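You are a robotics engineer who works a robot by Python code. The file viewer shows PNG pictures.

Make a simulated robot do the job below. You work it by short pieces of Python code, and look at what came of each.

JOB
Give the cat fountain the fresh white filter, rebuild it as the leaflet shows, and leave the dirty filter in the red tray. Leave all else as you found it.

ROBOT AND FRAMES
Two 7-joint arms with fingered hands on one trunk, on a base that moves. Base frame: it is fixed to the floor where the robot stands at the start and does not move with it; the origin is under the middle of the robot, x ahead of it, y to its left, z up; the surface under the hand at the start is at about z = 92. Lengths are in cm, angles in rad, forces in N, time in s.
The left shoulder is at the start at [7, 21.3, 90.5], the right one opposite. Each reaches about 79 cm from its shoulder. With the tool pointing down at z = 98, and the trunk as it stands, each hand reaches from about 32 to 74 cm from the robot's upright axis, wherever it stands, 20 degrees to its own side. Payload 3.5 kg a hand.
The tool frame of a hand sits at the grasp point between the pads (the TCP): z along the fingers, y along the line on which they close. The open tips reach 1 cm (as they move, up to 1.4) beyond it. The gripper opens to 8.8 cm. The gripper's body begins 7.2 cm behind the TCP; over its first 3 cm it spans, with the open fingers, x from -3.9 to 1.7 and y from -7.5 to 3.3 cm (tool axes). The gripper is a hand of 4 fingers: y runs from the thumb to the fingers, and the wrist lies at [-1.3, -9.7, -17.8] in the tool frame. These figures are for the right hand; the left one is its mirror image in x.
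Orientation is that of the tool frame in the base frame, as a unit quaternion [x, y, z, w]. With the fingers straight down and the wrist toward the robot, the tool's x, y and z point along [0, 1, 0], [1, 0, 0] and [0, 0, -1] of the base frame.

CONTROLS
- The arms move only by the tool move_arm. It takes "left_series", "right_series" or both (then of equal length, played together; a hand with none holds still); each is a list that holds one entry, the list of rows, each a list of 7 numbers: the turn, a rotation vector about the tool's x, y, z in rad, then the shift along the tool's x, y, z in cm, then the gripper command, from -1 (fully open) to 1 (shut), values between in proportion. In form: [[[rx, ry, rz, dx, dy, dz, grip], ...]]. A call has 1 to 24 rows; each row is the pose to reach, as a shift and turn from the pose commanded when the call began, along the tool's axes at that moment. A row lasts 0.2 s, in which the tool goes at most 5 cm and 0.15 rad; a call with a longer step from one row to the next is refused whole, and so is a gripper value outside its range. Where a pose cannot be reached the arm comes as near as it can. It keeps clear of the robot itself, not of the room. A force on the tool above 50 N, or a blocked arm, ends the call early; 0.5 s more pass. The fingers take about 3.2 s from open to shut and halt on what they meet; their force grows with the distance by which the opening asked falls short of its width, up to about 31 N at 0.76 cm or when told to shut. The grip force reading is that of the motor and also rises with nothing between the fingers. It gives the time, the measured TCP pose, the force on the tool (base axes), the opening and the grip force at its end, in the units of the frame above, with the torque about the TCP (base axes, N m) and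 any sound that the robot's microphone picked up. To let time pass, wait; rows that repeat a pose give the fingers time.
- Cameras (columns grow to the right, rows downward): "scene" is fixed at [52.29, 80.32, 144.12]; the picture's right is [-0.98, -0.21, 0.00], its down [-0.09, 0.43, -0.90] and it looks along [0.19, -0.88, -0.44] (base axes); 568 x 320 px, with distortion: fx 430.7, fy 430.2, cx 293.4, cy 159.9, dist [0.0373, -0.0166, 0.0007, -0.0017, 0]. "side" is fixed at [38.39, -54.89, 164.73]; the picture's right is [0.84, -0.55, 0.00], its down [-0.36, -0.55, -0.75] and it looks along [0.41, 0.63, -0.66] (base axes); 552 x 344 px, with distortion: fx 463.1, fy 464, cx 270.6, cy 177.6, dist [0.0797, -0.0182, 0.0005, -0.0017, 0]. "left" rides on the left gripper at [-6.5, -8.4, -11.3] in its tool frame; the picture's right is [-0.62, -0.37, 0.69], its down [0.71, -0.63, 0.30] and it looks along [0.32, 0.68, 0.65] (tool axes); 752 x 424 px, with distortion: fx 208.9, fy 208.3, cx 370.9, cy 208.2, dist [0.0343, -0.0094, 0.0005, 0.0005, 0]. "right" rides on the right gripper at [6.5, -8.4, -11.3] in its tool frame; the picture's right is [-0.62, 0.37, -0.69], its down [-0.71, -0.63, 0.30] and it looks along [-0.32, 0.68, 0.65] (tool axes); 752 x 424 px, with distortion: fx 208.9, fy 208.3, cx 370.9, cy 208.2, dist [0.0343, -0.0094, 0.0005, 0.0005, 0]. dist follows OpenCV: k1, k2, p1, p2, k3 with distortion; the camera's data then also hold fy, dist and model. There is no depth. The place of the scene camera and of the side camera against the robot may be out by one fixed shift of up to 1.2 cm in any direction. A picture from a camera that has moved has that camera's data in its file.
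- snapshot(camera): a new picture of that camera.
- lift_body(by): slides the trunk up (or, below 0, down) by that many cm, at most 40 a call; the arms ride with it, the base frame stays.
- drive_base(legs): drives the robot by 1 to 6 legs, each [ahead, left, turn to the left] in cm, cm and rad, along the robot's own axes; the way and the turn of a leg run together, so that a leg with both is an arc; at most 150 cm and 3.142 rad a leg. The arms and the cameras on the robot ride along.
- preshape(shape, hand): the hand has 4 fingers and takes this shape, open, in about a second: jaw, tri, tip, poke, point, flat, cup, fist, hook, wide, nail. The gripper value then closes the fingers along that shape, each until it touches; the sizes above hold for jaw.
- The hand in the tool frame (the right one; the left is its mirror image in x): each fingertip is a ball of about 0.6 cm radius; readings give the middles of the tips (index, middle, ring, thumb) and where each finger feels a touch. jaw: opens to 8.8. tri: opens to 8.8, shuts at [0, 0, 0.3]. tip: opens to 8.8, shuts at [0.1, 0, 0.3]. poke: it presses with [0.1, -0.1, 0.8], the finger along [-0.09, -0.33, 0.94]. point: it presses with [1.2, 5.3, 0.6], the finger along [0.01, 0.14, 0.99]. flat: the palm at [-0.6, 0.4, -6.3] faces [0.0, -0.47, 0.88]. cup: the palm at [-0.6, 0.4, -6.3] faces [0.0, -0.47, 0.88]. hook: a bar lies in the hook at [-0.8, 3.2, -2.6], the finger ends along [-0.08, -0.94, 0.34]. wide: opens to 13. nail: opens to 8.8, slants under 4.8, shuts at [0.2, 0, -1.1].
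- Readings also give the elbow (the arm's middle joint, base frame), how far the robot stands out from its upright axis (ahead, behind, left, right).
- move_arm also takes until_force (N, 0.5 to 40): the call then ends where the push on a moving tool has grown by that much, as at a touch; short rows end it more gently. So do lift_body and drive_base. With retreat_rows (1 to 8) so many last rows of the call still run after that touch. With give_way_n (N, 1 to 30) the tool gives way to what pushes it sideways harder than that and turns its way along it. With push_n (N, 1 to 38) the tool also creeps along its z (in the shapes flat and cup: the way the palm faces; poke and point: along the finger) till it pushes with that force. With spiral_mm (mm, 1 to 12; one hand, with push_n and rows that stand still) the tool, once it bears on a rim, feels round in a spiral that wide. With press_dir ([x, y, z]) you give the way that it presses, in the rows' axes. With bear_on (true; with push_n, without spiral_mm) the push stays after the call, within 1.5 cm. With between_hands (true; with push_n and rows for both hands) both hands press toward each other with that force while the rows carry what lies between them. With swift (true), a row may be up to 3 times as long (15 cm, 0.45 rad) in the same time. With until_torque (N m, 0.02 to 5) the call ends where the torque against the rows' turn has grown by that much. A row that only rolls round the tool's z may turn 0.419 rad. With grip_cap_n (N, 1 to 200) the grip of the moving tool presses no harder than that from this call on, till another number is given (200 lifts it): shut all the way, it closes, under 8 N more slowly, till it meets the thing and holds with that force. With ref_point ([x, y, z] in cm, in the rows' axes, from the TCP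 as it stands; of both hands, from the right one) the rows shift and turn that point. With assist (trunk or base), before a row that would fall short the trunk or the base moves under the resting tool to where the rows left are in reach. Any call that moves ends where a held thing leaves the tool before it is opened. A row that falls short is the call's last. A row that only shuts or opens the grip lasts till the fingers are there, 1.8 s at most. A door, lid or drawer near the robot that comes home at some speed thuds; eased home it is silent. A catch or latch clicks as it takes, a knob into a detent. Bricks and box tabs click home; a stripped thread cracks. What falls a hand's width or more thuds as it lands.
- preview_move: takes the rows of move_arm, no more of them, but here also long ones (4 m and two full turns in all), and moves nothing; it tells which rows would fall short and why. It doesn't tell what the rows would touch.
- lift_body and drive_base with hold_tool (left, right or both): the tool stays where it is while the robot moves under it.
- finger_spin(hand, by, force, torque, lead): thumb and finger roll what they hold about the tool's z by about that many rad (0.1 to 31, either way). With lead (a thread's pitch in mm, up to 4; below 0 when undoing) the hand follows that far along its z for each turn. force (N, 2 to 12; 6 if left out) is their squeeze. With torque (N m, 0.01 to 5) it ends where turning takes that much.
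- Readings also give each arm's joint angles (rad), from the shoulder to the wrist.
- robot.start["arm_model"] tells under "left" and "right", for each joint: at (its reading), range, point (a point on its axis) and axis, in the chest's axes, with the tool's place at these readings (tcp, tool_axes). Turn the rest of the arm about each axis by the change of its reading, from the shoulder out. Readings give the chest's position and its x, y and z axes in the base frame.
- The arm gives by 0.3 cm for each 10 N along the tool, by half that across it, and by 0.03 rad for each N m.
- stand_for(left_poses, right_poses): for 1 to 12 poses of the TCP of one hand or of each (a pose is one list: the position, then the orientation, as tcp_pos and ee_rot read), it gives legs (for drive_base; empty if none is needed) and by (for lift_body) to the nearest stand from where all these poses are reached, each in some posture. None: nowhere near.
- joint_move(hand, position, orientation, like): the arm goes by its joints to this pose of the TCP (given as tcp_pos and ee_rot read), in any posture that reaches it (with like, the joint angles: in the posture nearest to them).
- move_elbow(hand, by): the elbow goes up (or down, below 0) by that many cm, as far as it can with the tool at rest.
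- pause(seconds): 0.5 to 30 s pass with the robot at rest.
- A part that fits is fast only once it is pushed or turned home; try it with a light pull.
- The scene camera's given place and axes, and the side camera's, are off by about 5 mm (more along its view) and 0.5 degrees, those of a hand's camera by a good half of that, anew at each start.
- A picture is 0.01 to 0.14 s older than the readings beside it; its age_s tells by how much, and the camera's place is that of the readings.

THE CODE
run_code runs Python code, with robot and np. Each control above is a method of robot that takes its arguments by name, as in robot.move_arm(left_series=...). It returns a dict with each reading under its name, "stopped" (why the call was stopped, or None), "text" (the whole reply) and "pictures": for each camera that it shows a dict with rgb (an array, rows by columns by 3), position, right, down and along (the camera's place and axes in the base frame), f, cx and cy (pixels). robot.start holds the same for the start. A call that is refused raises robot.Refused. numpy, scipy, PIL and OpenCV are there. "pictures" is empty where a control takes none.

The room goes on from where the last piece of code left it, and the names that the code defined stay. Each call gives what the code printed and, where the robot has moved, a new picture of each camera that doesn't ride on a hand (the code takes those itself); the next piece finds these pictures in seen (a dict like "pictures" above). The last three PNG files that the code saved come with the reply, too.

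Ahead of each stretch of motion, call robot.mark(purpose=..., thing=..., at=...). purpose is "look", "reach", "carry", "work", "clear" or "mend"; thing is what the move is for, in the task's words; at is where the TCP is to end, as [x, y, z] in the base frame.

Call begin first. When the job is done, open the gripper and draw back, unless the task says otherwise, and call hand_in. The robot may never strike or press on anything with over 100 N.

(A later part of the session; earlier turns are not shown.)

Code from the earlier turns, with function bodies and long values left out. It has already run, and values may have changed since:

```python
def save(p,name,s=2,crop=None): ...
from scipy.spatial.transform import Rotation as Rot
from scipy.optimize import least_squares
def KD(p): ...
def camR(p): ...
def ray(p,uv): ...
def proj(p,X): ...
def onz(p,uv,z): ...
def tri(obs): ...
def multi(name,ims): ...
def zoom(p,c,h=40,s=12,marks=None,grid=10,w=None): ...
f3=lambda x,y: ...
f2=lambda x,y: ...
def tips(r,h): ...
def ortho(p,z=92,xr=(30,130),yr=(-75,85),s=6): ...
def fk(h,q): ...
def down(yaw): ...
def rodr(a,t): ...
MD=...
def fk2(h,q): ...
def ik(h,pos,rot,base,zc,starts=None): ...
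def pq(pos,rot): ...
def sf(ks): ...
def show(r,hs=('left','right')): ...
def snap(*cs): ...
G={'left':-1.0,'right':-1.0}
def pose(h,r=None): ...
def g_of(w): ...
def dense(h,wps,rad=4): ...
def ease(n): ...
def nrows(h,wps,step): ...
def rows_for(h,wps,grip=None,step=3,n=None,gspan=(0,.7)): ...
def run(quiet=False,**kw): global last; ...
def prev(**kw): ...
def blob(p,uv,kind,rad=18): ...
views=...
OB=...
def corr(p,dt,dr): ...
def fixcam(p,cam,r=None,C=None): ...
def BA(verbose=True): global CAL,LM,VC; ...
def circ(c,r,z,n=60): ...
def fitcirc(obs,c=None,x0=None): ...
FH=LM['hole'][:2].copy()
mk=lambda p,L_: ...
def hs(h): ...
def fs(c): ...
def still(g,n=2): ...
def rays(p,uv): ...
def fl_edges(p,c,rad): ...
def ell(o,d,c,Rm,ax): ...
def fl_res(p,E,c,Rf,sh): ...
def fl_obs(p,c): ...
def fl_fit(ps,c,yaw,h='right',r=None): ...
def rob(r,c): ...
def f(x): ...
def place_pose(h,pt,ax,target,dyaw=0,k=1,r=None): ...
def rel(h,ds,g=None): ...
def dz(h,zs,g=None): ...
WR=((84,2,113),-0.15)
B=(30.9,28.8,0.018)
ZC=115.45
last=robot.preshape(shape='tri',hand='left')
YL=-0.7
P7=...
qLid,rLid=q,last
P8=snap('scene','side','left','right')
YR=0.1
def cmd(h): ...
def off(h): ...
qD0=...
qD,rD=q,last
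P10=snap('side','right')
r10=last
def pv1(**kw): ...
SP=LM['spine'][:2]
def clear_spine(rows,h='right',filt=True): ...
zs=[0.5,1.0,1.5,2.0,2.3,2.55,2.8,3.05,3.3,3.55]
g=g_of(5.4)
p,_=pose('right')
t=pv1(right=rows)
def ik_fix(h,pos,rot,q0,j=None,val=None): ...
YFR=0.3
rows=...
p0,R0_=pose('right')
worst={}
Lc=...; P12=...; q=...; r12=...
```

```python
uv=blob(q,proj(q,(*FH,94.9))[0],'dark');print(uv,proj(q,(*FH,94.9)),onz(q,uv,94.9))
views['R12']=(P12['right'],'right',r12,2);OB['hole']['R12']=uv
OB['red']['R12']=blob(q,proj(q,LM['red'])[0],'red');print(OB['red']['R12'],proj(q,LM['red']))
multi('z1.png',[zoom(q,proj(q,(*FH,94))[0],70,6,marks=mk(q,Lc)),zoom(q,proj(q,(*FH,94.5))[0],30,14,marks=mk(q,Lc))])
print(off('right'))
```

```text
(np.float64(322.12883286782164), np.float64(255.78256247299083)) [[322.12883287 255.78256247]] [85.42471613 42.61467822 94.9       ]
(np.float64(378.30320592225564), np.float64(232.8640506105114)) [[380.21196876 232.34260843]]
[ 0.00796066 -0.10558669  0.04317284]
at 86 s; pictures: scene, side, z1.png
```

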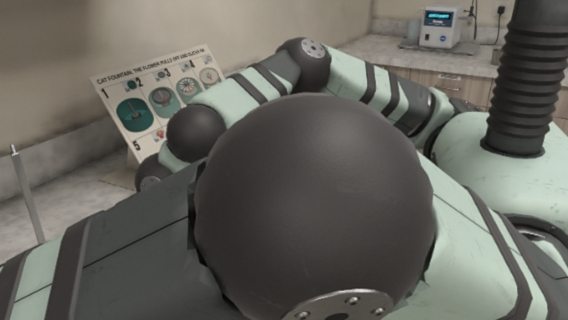

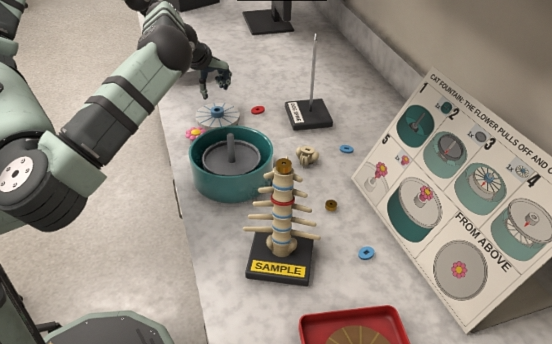

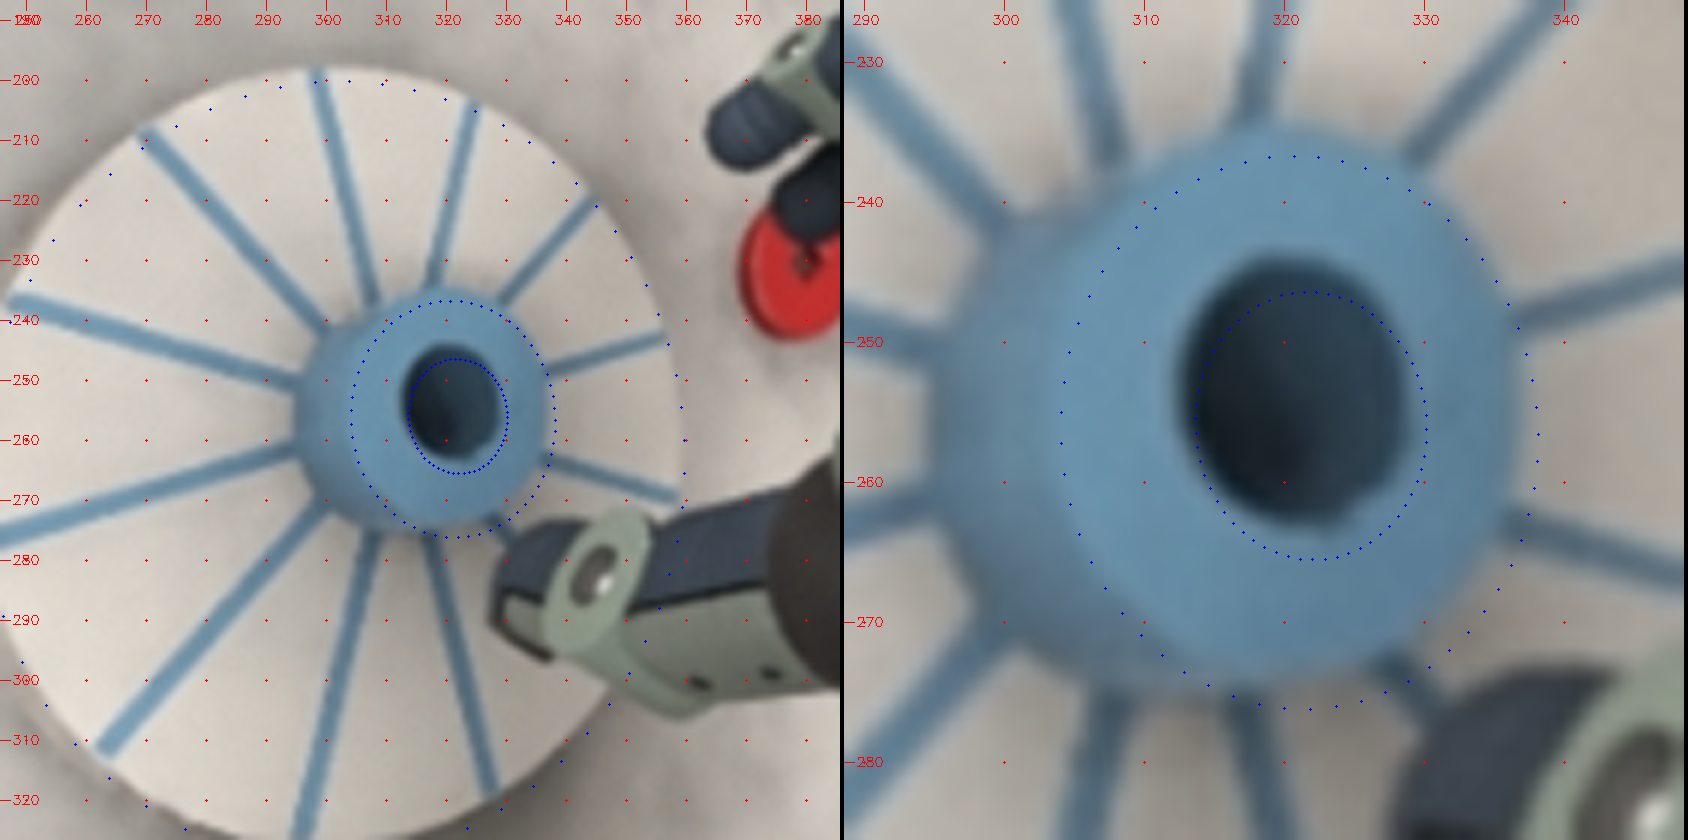

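```python
del OB['red']['R12'];OB['hole']['R12']=(320.5,253.5)
H=onz(q,(320.5,253.5),94.78);print(H)
o=off('right');T=np.r_[H[:2],94.4]
r=run(right=rows_for('right',[(T+o+[0,0,3.5],YFR,2),(T+o,YFR)],step=1.3))
q=hs('right');d=fs('side')
multi('z1.png',[zoom(q,(360,245),40,10),zoom(qD0,(360,245),40,10)])
```

```text
[85.4733284 42.8516275 94.78     ]
t 87.4 stopped None base [30.75, 28.46, 0.015] chest [31.2, 29.02, 115.58]
  right {'tcp_pos': [85.44, 42.99, 94.44], 'ee_rot': [0.593, 0.805, -0.002, 0.001], 'force': [-0.1, -0.6, 0.2], 'ft_torque': [0.04, -0.01, 0.02], 'gripper_width': 5.25, 'grasp_force': 0.1, 'shape': 'tri', 'fingertips': [[0.84, 3.2, 0.23], [-0.69, 3.3, 0.32], [-2.14, -0.61, -4.68], [0.02, -3.37, 0.32]], 'joint angles': [1.932, -0.225, 1.147, 1.234, 0.979, 0.115, -0.332], 'elbow': [64.9, 17.38, 124.49]}
  extra {"right joints allow a turn about the tool's z of": [0.349, -1.745], 'stops so far': 1}
at 87 s; pictures: scene, side, z1.png
```

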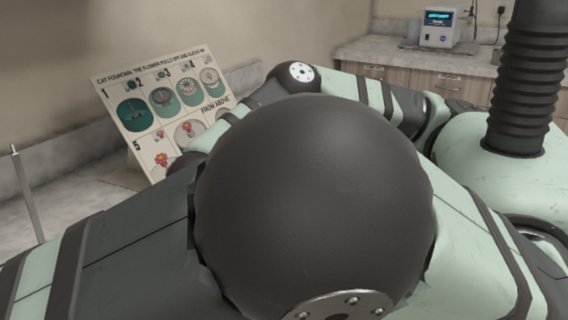

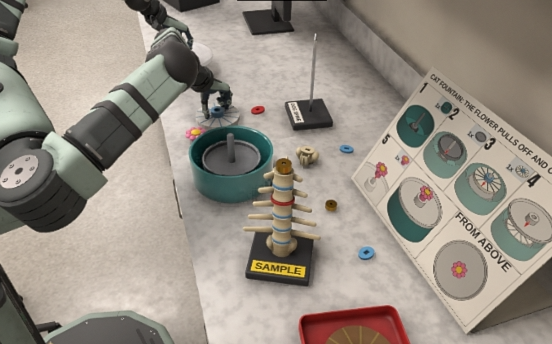

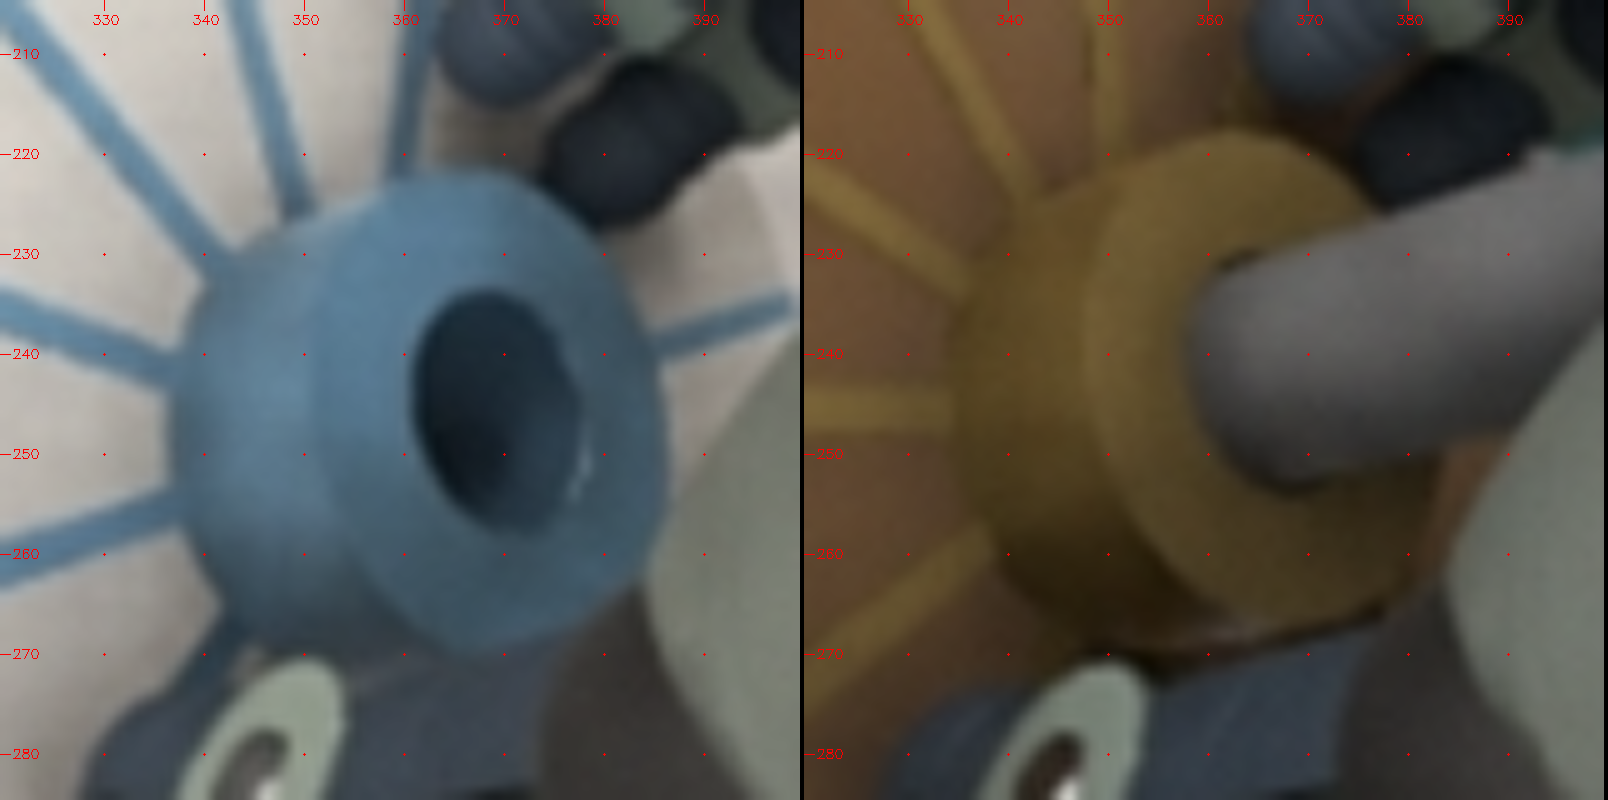

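```python
r=run(right=rel('right',[(0,-0.05,-0.06)]*3,1),grip_cap_n=12)
ok=r['right_grasp_force']>7 and 2.4<r['right_gripper_width']<3.3 and sum(t is not None for t in r['right_touch'])==3
if ok:
    robot.mark(purpose='carry',thing='fresh white filter (onto the post, into the basket)',at=[76.7,19.2,99.3])
    p,_=pose('right');o=off('right')
    rows=rows_for('right',[(p+[0,0,6],YFR,3),((84,39,109),0.27,6),((77.5,21,109),YR,3),(np.array([76.73,19.17,107.4])+o,YR)],step=2.3)
    t=pv1(right=rows);print(t,len(rows))
    if t.startswith('every'):
        r=run(right=rows)
        P13=snap('side','right');r13=last
        q=fixcam(P13['right'],'right',last);d=fixcam(P13['side'],'side')
        multi('z1.png',[zoom(q,(300,255),110,4),zoom(P10['right'],(300,255),110,4)])
        multi('z2.png',[zoom(d,(230,135),40,10),zoom(P10['side'],(230,135),40,10)])
```

```text
t 89.7 stopped None base [30.75, 28.46, 0.015] chest [31.19, 29.03, 115.58]
  right {'tcp_pos': [85.46, 42.86, 94.48], 'ee_rot': [0.593, 0.805, -0.002, 0.001], 'force': [0.0, -0.5, -0.9], 'mean force': [0.15, 0.19, 0.14], 'ft_torque': [-0.02, -0.02, -0.01], 'gripper_width': 2.76, 'grasp_force': 8.1, 'shape': 'tri', 'fingertips': [[0.71, 1.73, 0.33], [-0.68, 1.97, 0.23], [-2.06, -0.67, -5.31], [0.01, -2.36, 0.27]], 'touch': [[0.43, 1.55, 0.29], [-0.63, 1.64, 0.37], None, [-0.06, -1.92, 0.2]], 'joint angles': [1.932, -0.222, 1.147, 1.241, 0.979, 0.117, -0.33], 'elbow': [64.98, 17.04, 124.63]}
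  extra {"right joints allow a turn about the tool's z of": [0.349, -1.745], 'stops so far': 1}
every row is in reach 18
t 93.9 stopped None base [30.75, 28.46, 0.015] chest [31.2, 28.93, 115.37]
  right {'tcp_pos': [76.68, 19.07, 107.32], 'ee_rot': [0.67, 0.742, 0.001, -0.003], 'force': [-0.8, -0.8, -0.2], 'ft_torque': [0.0, 0.0, -0.02], 'gripper_width': 2.79, 'grasp_force': 8.1, 'shape': 'tri', 'fingertips': [[0.71, 1.73, 0.33], [-0.68, 1.97, 0.23], [-2.16, -0.38, -5.5], [-0.01, -2.33, 0.25]], 'touch': [[0.4, 1.53, 0.35], [-0.63, 1.72, 0.29], None, [-0.2, -1.9, 0.3]], 'joint angles': [2.428, 0.55, 1.204, 2.169, 1.204, -0.007, -0.047], 'elbow': [56.49, -5.2, 135.04]}
  extra {"right joints allow a turn about the tool's z of": [1.571, -3.665], 'stops so far': 1}
at 94 s; pictures: scene, side, z1.png, z2.png
```

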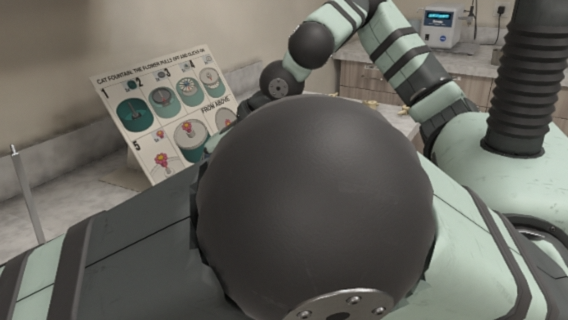

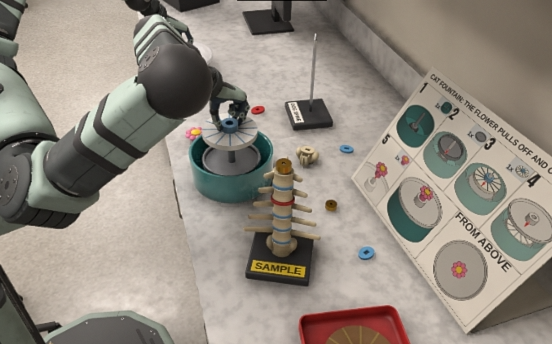

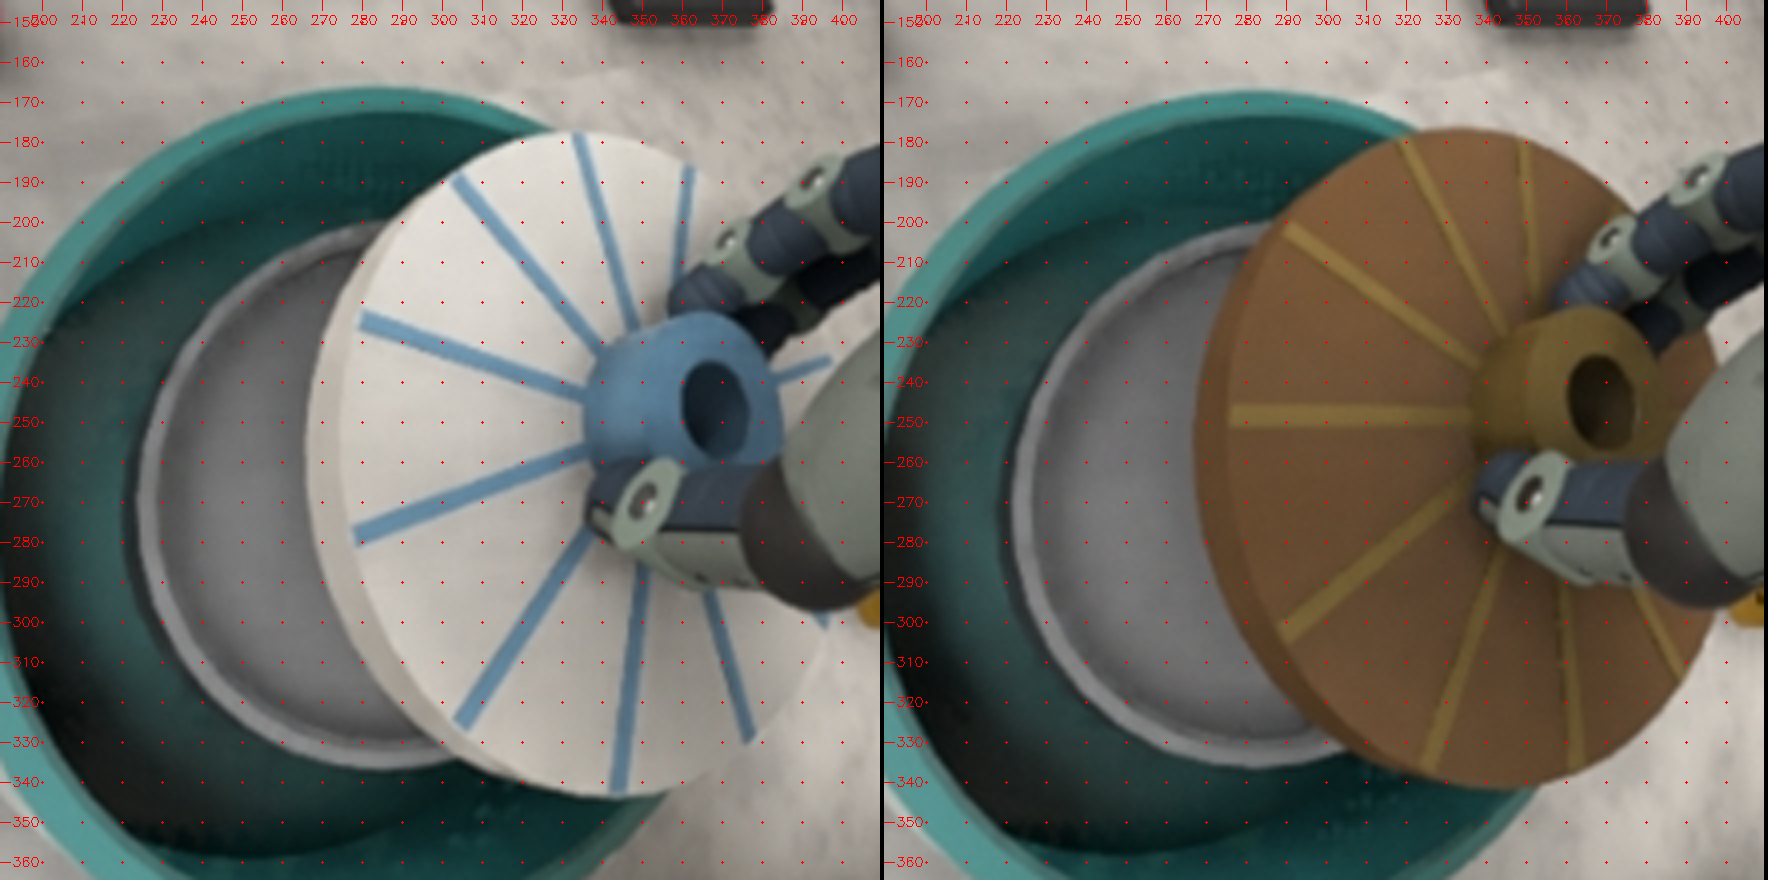

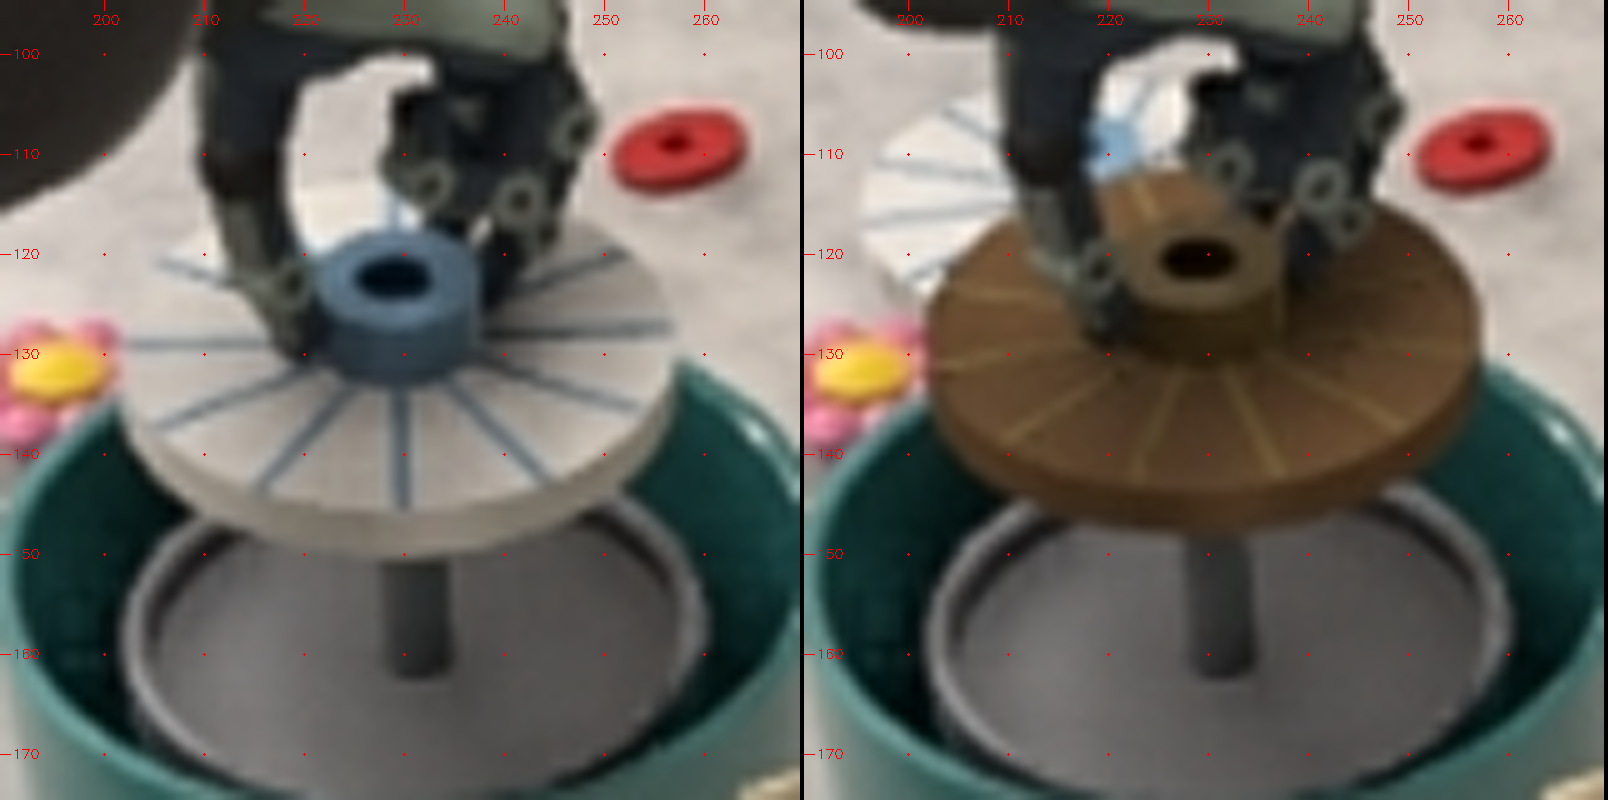

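```python
hf=tri([(q,(368.6,246.8)),(d,(228.8,122.3))]);hd_=tri([(fixcam(P10['right'],'right',r10),(369,244.7)),(d,(229.0,120.5))]);print(hf,hd_)
tgt=0.6*np.array([76.73,19.2])+0.4*hd_[0][:2];e=tgt-hf[0][:2];print(e,off('right'))
if np.linalg.norm(e)<0.4:
    zs=[0.2,0.5,0.8,1.1,1.4,1.8,2.2,2.7,3.2,3.7,4.2,4.7,5.2,5.7,6.2,6.6,7.0,7.4,7.7,8.0,8.25,8.5]
    r=run(right=rel('right',[(*e,-z) for z in zs]),until_force=4,grip_cap_n=12)
    q=hs('right');d=fs('side')
    multi('z1.png',[zoom(q,(340,255),110,4),zoom(qD,(340,255),110,4)])
    multi('z2.png',[zoom(d,(230,145),40,10)])
```

```text
(array([ 76.49,  18.79, 107.73]), [array([-0.5,  0.4]), array([ 0.1, -0.2])]) (array([ 76.7 ,  18.96, 108.07]), [array([-1.1,  1. ]), array([ 0.3, -0.4])])
[0.228 0.314] [-0.01571938 -0.01849631  0.0887482 ]
t 98.8 stopped stopped in row 22 (right hand): the force on the tool changed by as much as was asked; the commanded pose now lies on the row's line, as far along as the tool got base [30.75, 28.46, 0.015] chest [31.22, 28.95, 115.41]
  right {'tcp_pos': [76.99, 19.48, 99.46], 'ee_rot': [0.67, 0.742, 0.001, -0.003], 'force': [-1.5, 0.8, 1.9], 'ft_torque': [-0.01, -0.01, -0.01], 'gripper_width': 2.81, 'grasp_force': 11.1, 'shape': 'tri', 'fingertips': [[0.7, 1.64, 0.28], [-0.77, 1.96, 0.22], [-2.16, -0.38, -5.5], [-0.03, -2.35, 0.28]], 'touch': [[0.48, 1.39, 0.3], [-0.73, 1.58, 0.23], None, [-0.13, -1.84, 0.24]], 'joint angles': [2.248, 0.506, 1.108, 2.222, 1.133, 0.244, 0.012], 'elbow': [60.08, -4.04, 131.2]}
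  extra {"right joints allow a turn about the tool's z of": [1.745, -3.491], 'stops so far': 1, 'stopped in row 22 (right hand)': "the force on the tool changed by as much as was asked; the commanded pose now lies on the row's line, as far along as the tool got"}
at 99 s; pictures: scene, side, z1.png, z2.png
```

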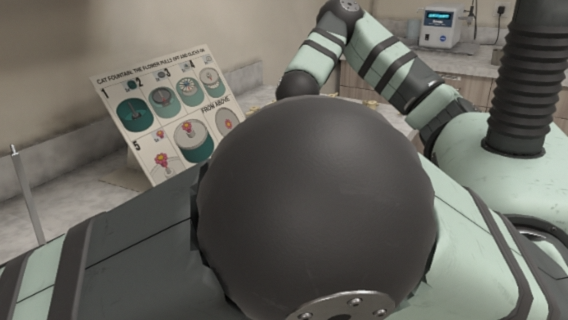

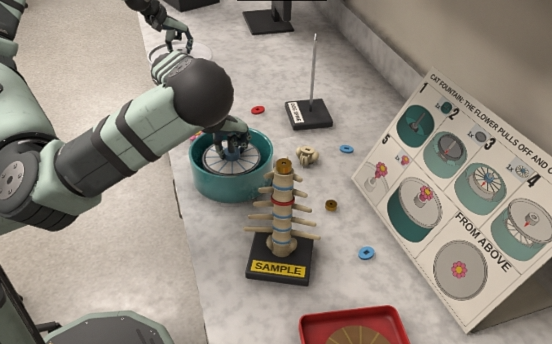

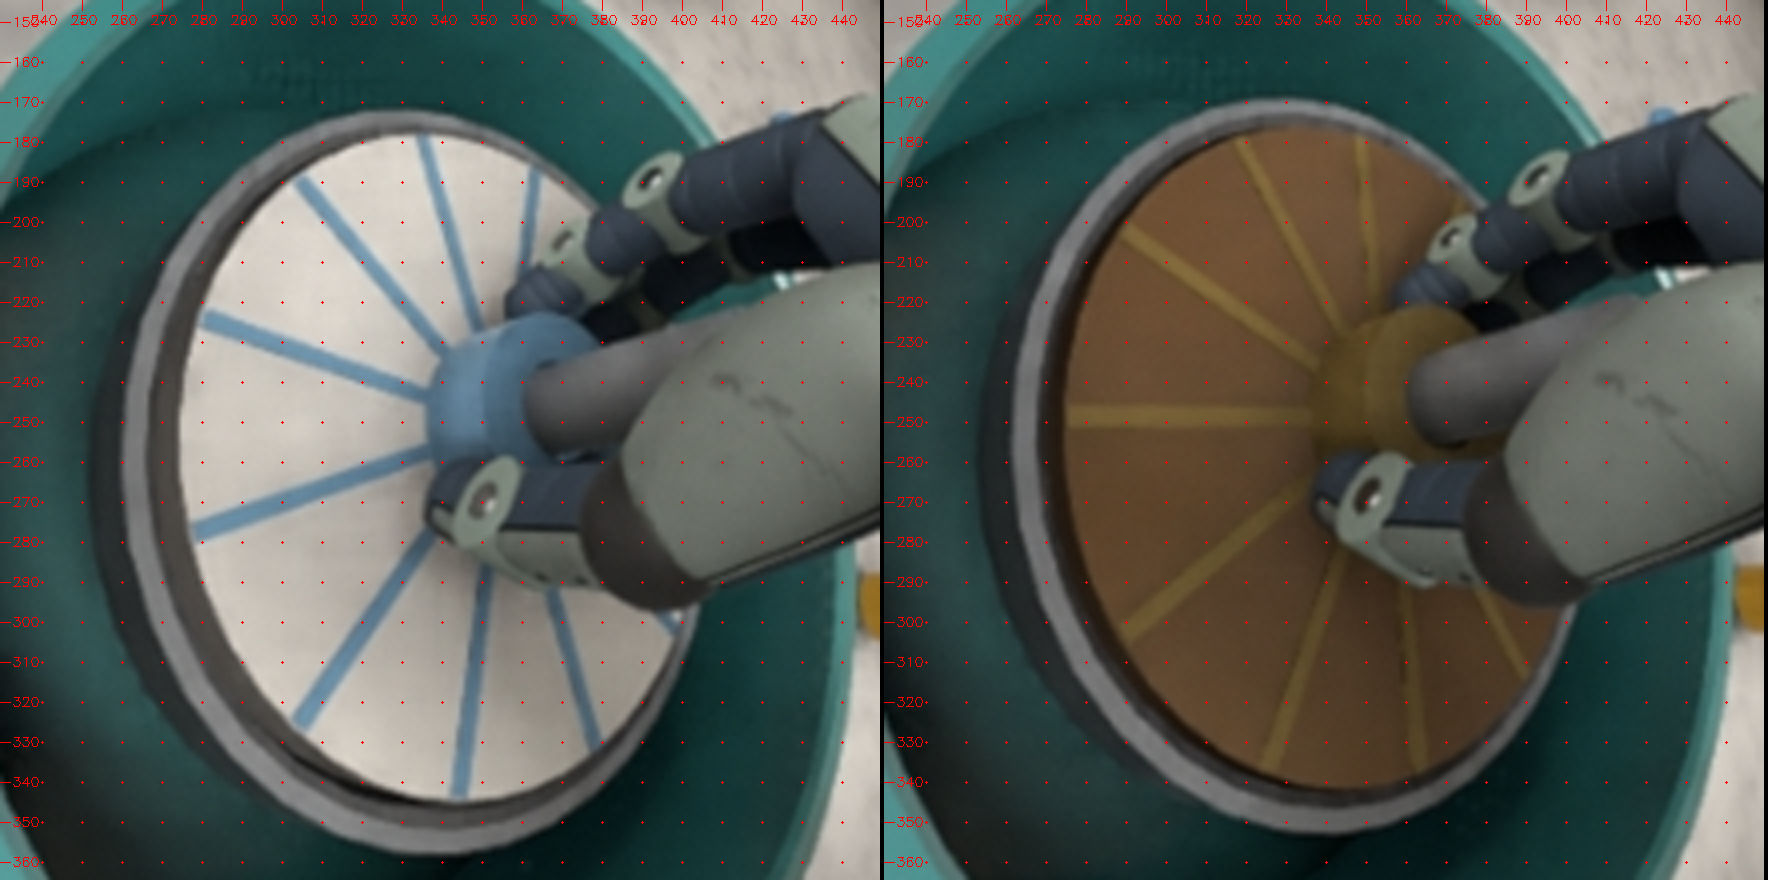

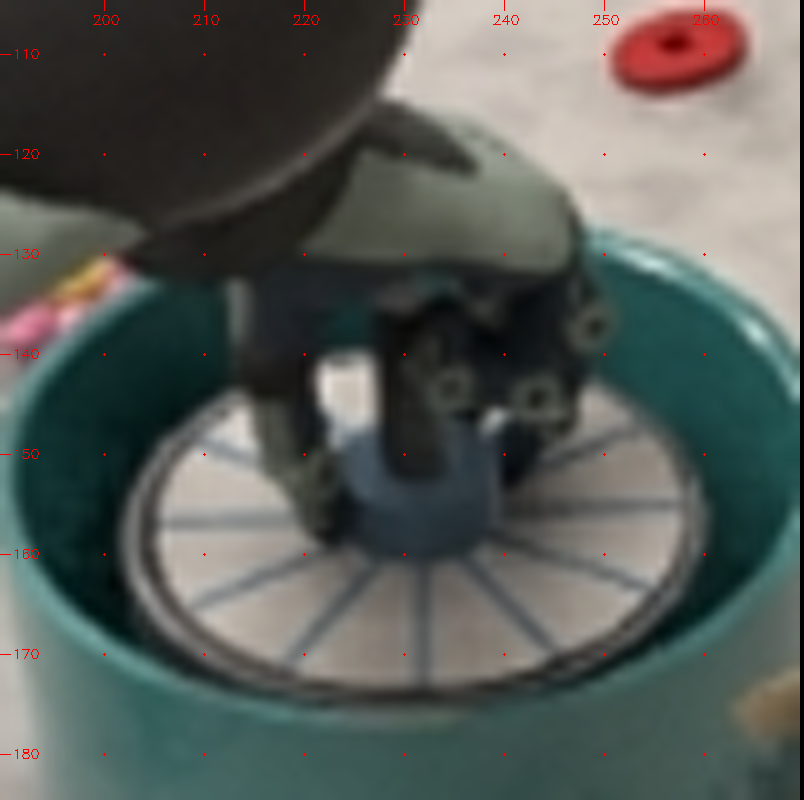

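```python
robot.mark(purpose='clear',thing='fresh white filter',at=[84,2,113])
g=g_of(5.4)
rows=still(g_of(4.0),1)+still(g,1)+rel('right',[(-0.1,-0.15,z) for z in (0.8,2.4,4.4,6.4,8)],g)
r=run(right=rows)
q=hs('right');d=fs('side');ql=hs('left')
multi('z1.png',[zoom(q,(300,265),85,5),zoom(d,(230,150),42,10)])
multi('z2.png',[zoom(P8['left'],(385,240),50,6),zoom(ql,(385,240),50,6)])
o=off('left')
rr=rows_for('right',[WR],grip=g_of(7.2),n=10);rr=rr+[rr[-1]]*14
rl=rows_for('left',[((87,44,109),-0.4,15),((77.6,21,108.8),YL,3),(np.array([76.72,19.02,107.2])+o,YL)],n=24)
print(o,pv1(left=rl,right=rr))
```

```text
t 102.2 stopped None base [30.75, 28.46, 0.015] chest [31.17, 28.9, 115.54]
  right {'tcp_pos': [76.96, 19.33, 107.29], 'ee_rot': [0.67, 0.742, 0.001, -0.003], 'force': [0.4, 0.4, -0.3], 'ft_torque': [0.02, 0.02, 0.0], 'gripper_width': 5.37, 'grasp_force': 0.1, 'shape': 'tri', 'fingertips': [[0.7, 3.31, 0.29], [-0.68, 3.29, 0.36], [-2.08, -0.61, -4.7], [-0.01, -3.42, 0.25]], 'joint angles': [2.435, 0.532, 1.185, 2.157, 1.185, -0.007, -0.045], 'elbow': [56.69, -4.82, 135.05]}
  extra {"right joints allow a turn about the tool's z of": [1.396, -3.665], 'stops so far': 1}
[-0.09177001 -0.03090798 -0.12731561] every row is in reach
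at 102 s; pictures: scene, side, z1.png, z2.png
```

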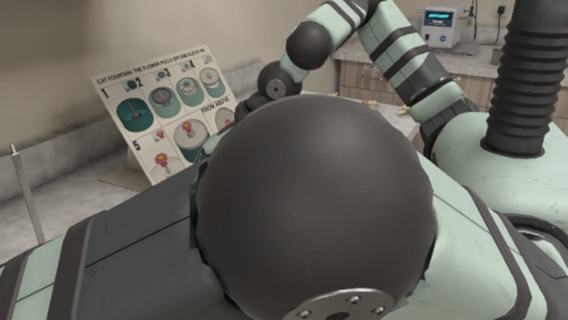

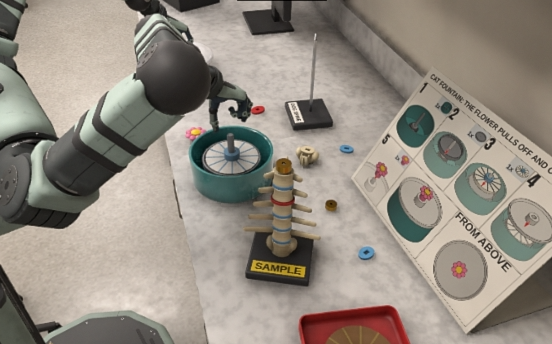

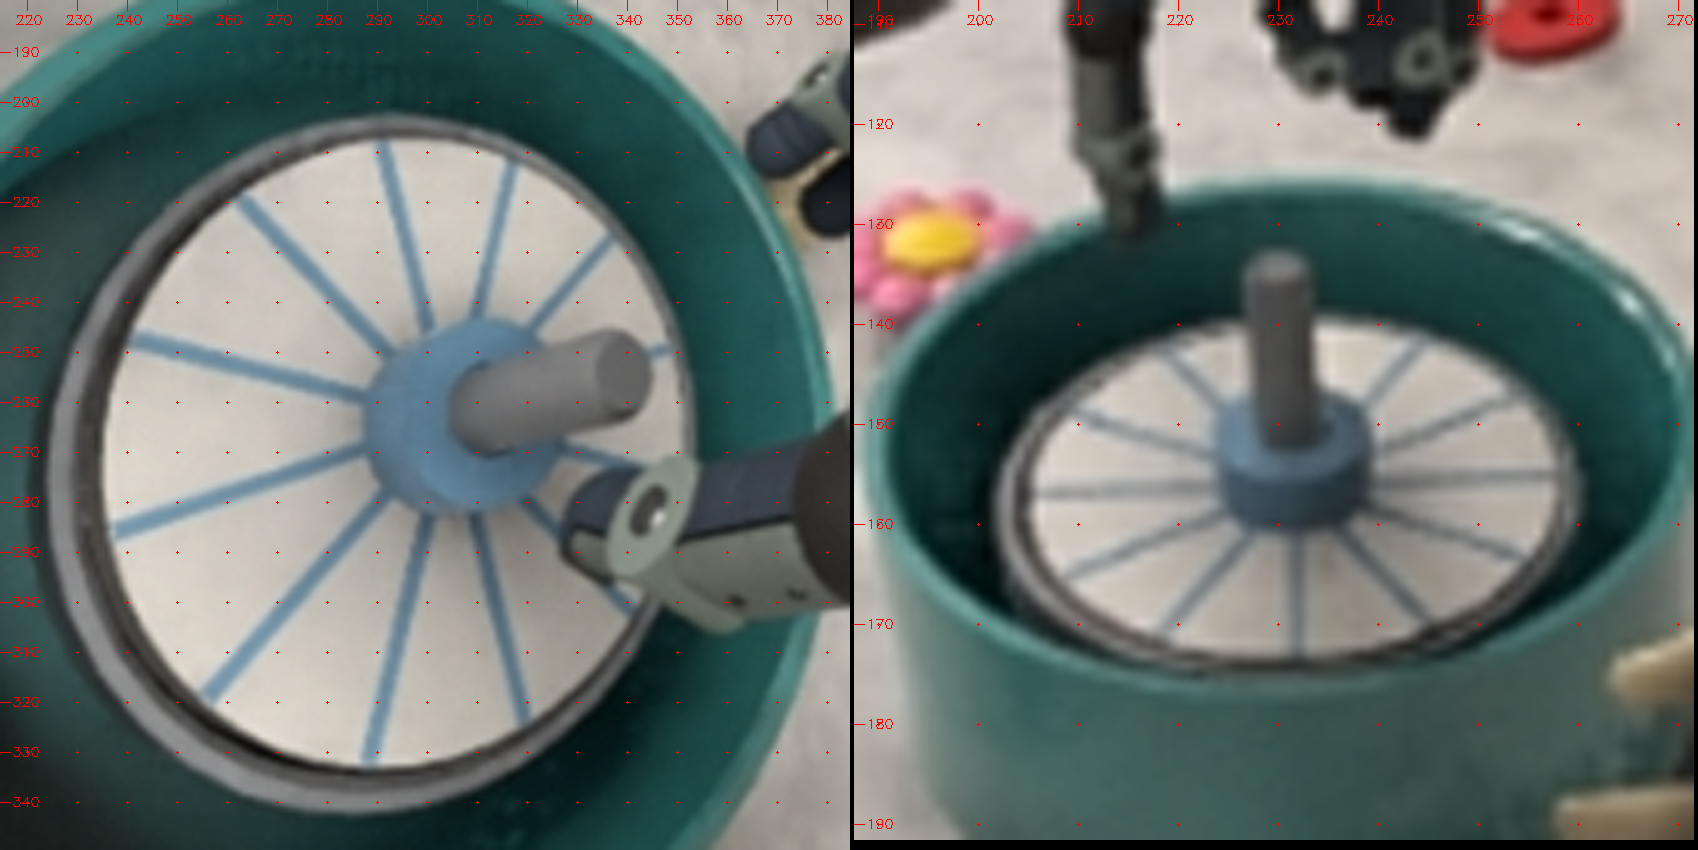

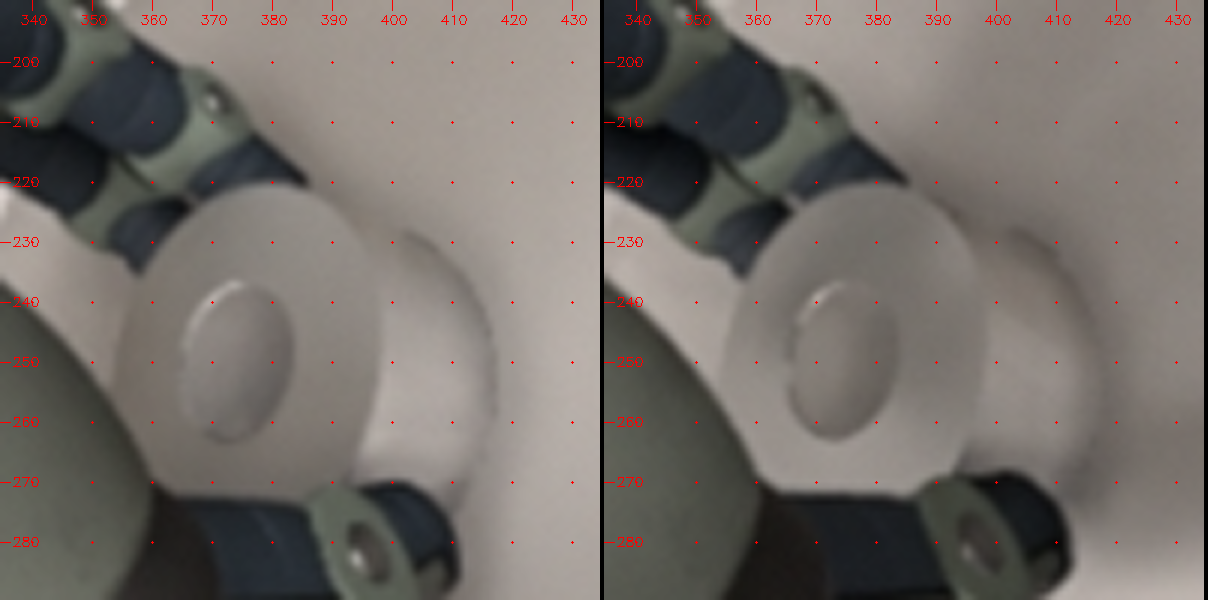

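```python
robot.mark(purpose='carry',thing='lid (back onto the fountain)',at=[76.7,19.0,101.7])
r=run(left=rl,right=rr)
P14=snap('scene','side','left');r14=last
s_=fixcam(P14['scene'],'scene');d=fixcam(P14['side'],'side')
multi('z1.png',[zoom(s_,(226,195),38,8,w=58),zoom(P8['scene'],(226,195),38,8,w=58)])
multi('z2.png',[zoom(d,(230,130),36,9,w=48),zoom(P8['side'],(230,130),36,9,w=48)])
print(off('left'))
```

```text
t 108.2 stopped None base [30.75, 28.46, 0.015] chest [31.19, 28.66, 115.54]
  left {'tcp_pos': [76.58, 18.9, 106.99], 'ee_rot': [0.907, 0.421, 0.0, 0.001], 'force': [0.3, 0.1, -1.7], 'ft_torque': [-0.01, 0.01, 0.03], 'gripper_width': 3.28, 'grasp_force': 14.3, 'shape': 'tri', 'fingertips': [[-0.7, 2.17, 0.33], [0.71, 2.17, 0.25], [2.11, -0.39, -5.46], [0.01, -2.53, 0.27]], 'touch': [[-0.48, 1.88, 0.27], [0.74, 1.91, 0.35], None, [0.04, -2.08, 0.17]], 'joint angles': [2.704, -0.164, 0.724, 1.798, 0.14, -0.248, -0.138], 'elbow': [51.75, 43.89, 140.75]}
  right {'tcp_pos': [83.73, 2.07, 113.09], 'ee_rot': [0.757, 0.653, 0.001, 0.002], 'force': [0.2, 0.8, 0.5], 'ft_torque': [0.01, 0.0, 0.0], 'gripper_width': 7.24, 'grasp_force': 0.1, 'shape': 'tri', 'fingertips': [[0.67, 4.19, 0.34], [-0.64, 4.1, 0.24], [-2.08, -0.61, -4.7], [0.07, -4.3, 0.27]], 'joint angles': [2.597, 0.775, 0.916, 1.805, 1.227, -0.12, -0.473], 'elbow': [51.74, -11.34, 134.07]}
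  extra {"left joints allow a turn about the tool's z of": [1.745, -0.349], "right joints allow a turn about the tool's z of": [1.571, -2.618], 'stops so far': 1}
[-0.18111183 -0.07034221 -0.03230668]
at 108 s; pictures: scene, side, z1.png, z2.png
```

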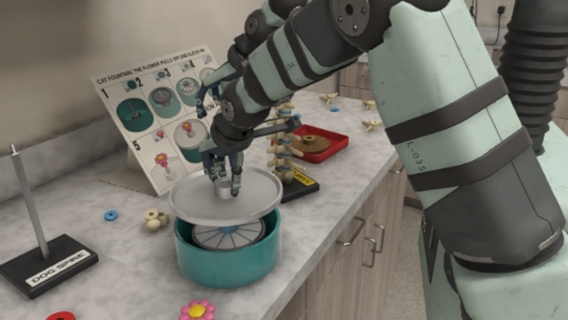

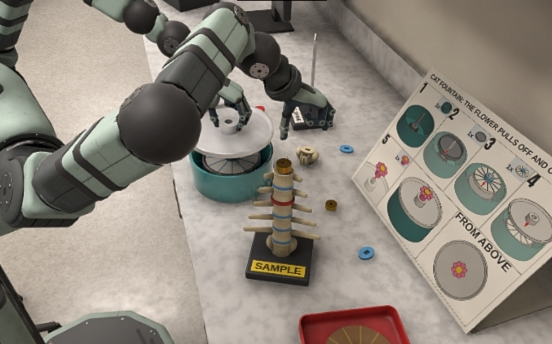

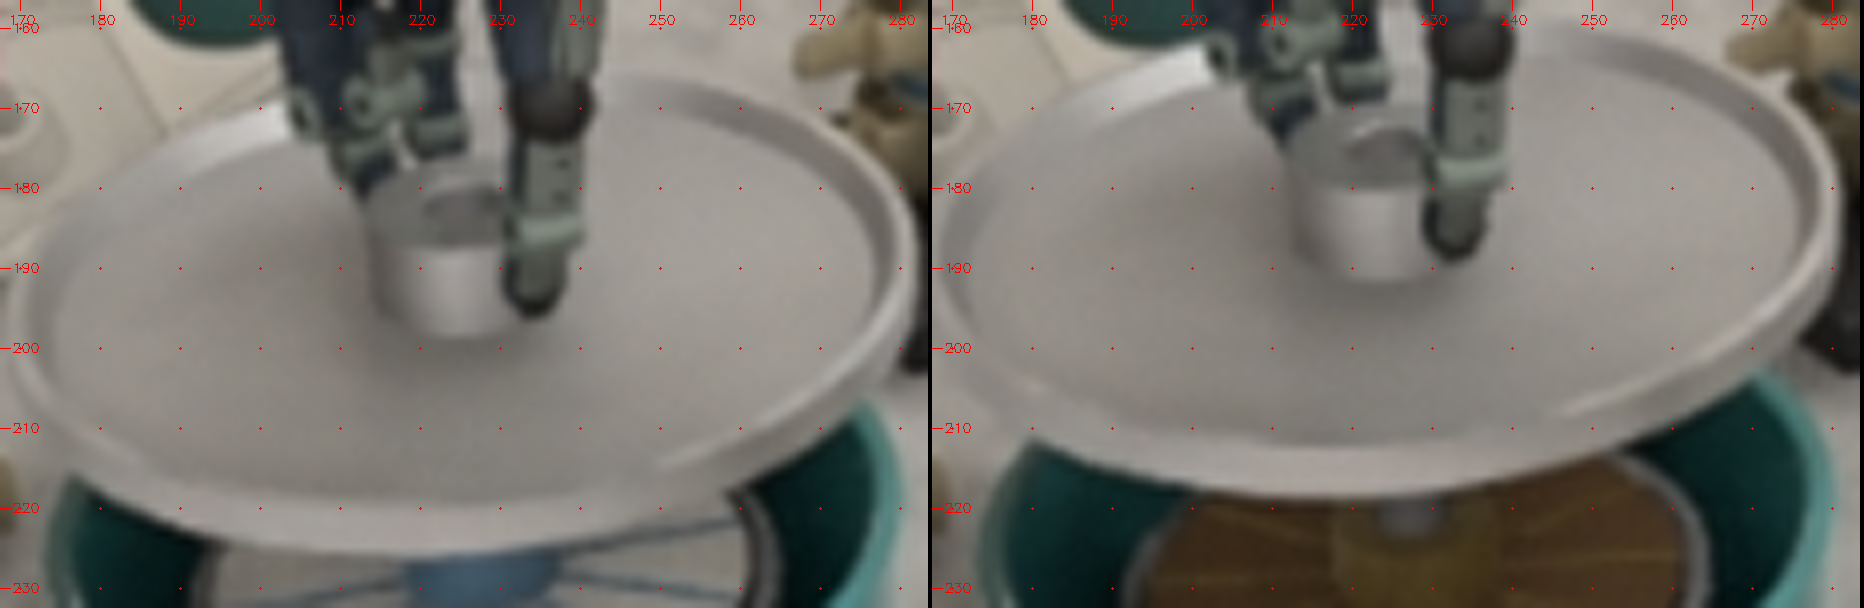

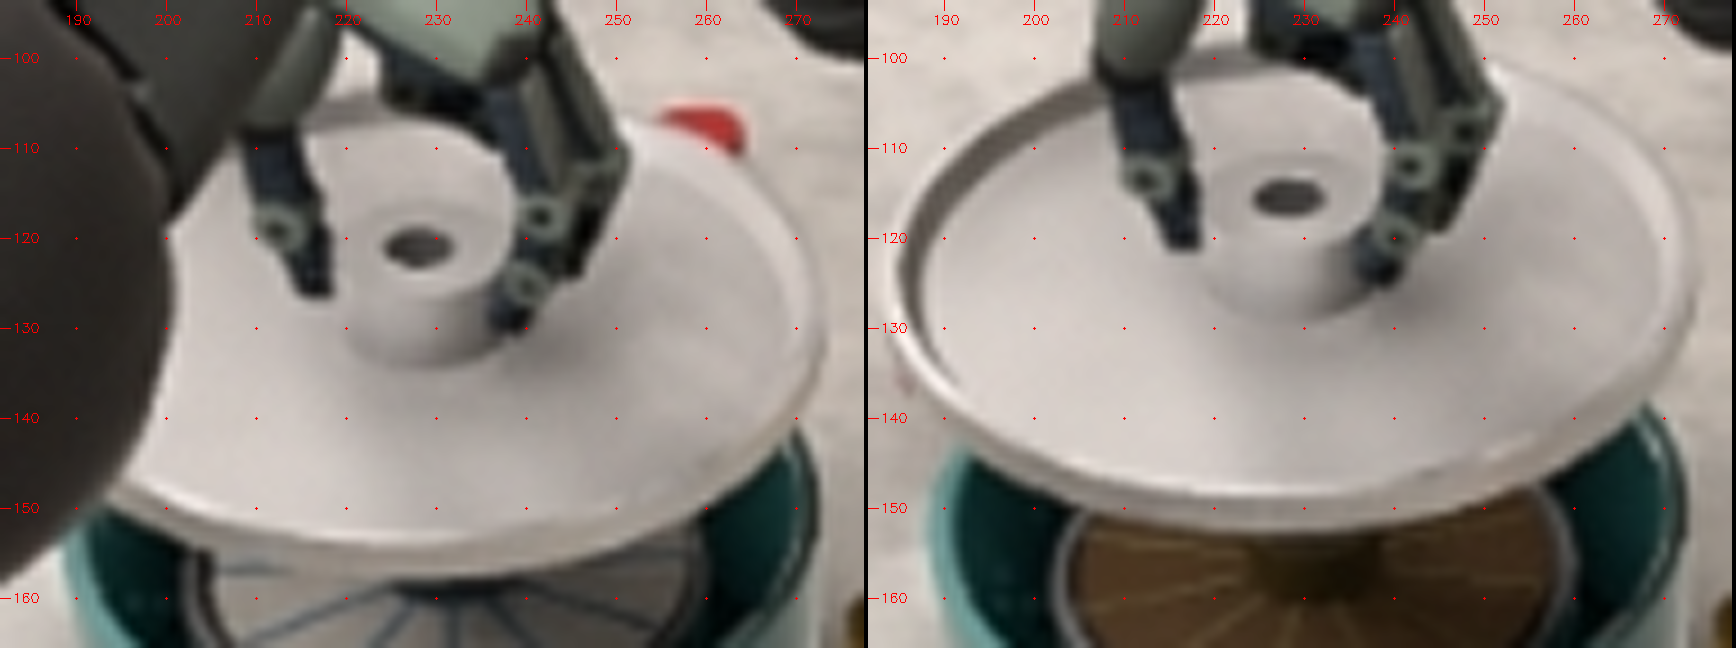

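```python
h1=tri([(s_,(225.2,182.5)),(d,(228.0,121.0))]);h0=tri([(s_,(223.9,175.2)),(d,(228.2,115.5))]);pt=tri([(s_,(226.2,199.3)),(d,(229.9,134.6))]);print(h1,h0,pt)
e=0.5*(pt[0][:2]-h1[0][:2])+0.5*np.array([0.14,0.12]);print(e)
if np.linalg.norm(e)<0.4:
    zs=[0.2,0.5,0.8,1.1,1.4,1.8,2.2,2.7,3.2,3.7,4.2,4.6,4.9,5.15,5.4,5.65,5.9]
    r=run(left=rel('left',[(*e,-z) for z in zs]),until_force=4.5)
    q=hs('left');s_=fs('scene')
    multi('z1.png',[zoom(q,(385,240),50,8),zoom(qLid,(385,240),50,8)])
    multi('z2.png',[zoom(s_,(226,225),48,7,w=60),zoom(P7['scene'],(226,225),48,7,w=60)])
```

```text
(array([ 76.59,  19.38, 107.64]), [array([0., 0.]), array([ 0., -0.])]) (array([ 76.73,  19.35, 109.02]), [array([0.1, 0.1]), array([ 0.1, -0.1])]) (array([ 76.72,  19.17, 104.14]), [array([-0., -0.]), array([-0.,  0.])])
[ 0.135 -0.045]
t 112.2 stopped stopped in row 17 (left hand): the force on the tool changed by as much as was asked; the commanded pose now lies on the row's line, as far along as the tool got base [30.75, 28.46, 0.015] chest [31.16, 28.63, 115.51]
  left {'tcp_pos': [76.86, 18.8, 101.63], 'ee_rot': [0.907, 0.421, 0.0, 0.001], 'force': [-0.5, -1.1, 0.1], 'ft_torque': [-0.02, 0.03, -0.02], 'gripper_width': 3.33, 'grasp_force': 13.9, 'shape': 'tri', 'fingertips': [[-0.71, 2.08, 0.3], [0.67, 2.18, 0.23], [2.11, -0.39, -5.46], [0.01, -2.53, 0.27]], 'touch': [[-0.62, 1.8, 0.22], [0.69, 1.82, 0.34], None, [-0.07, -2.2, 0.2]], 'joint angles': [2.59, -0.208, 0.7, 1.826, 0.15, -0.103, -0.155], 'elbow': [54.33, 42.48, 138.7]}
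  extra {"left joints allow a turn about the tool's z of": [1.92, -0.175], 'stops so far': 1, 'stopped in row 17 (left hand)': "the force on the tool changed by as much as was asked; the commanded pose now lies on the row's line, as far along as the tool got"}
at 112 s; pictures: scene, side, z1.png, z2.png
```

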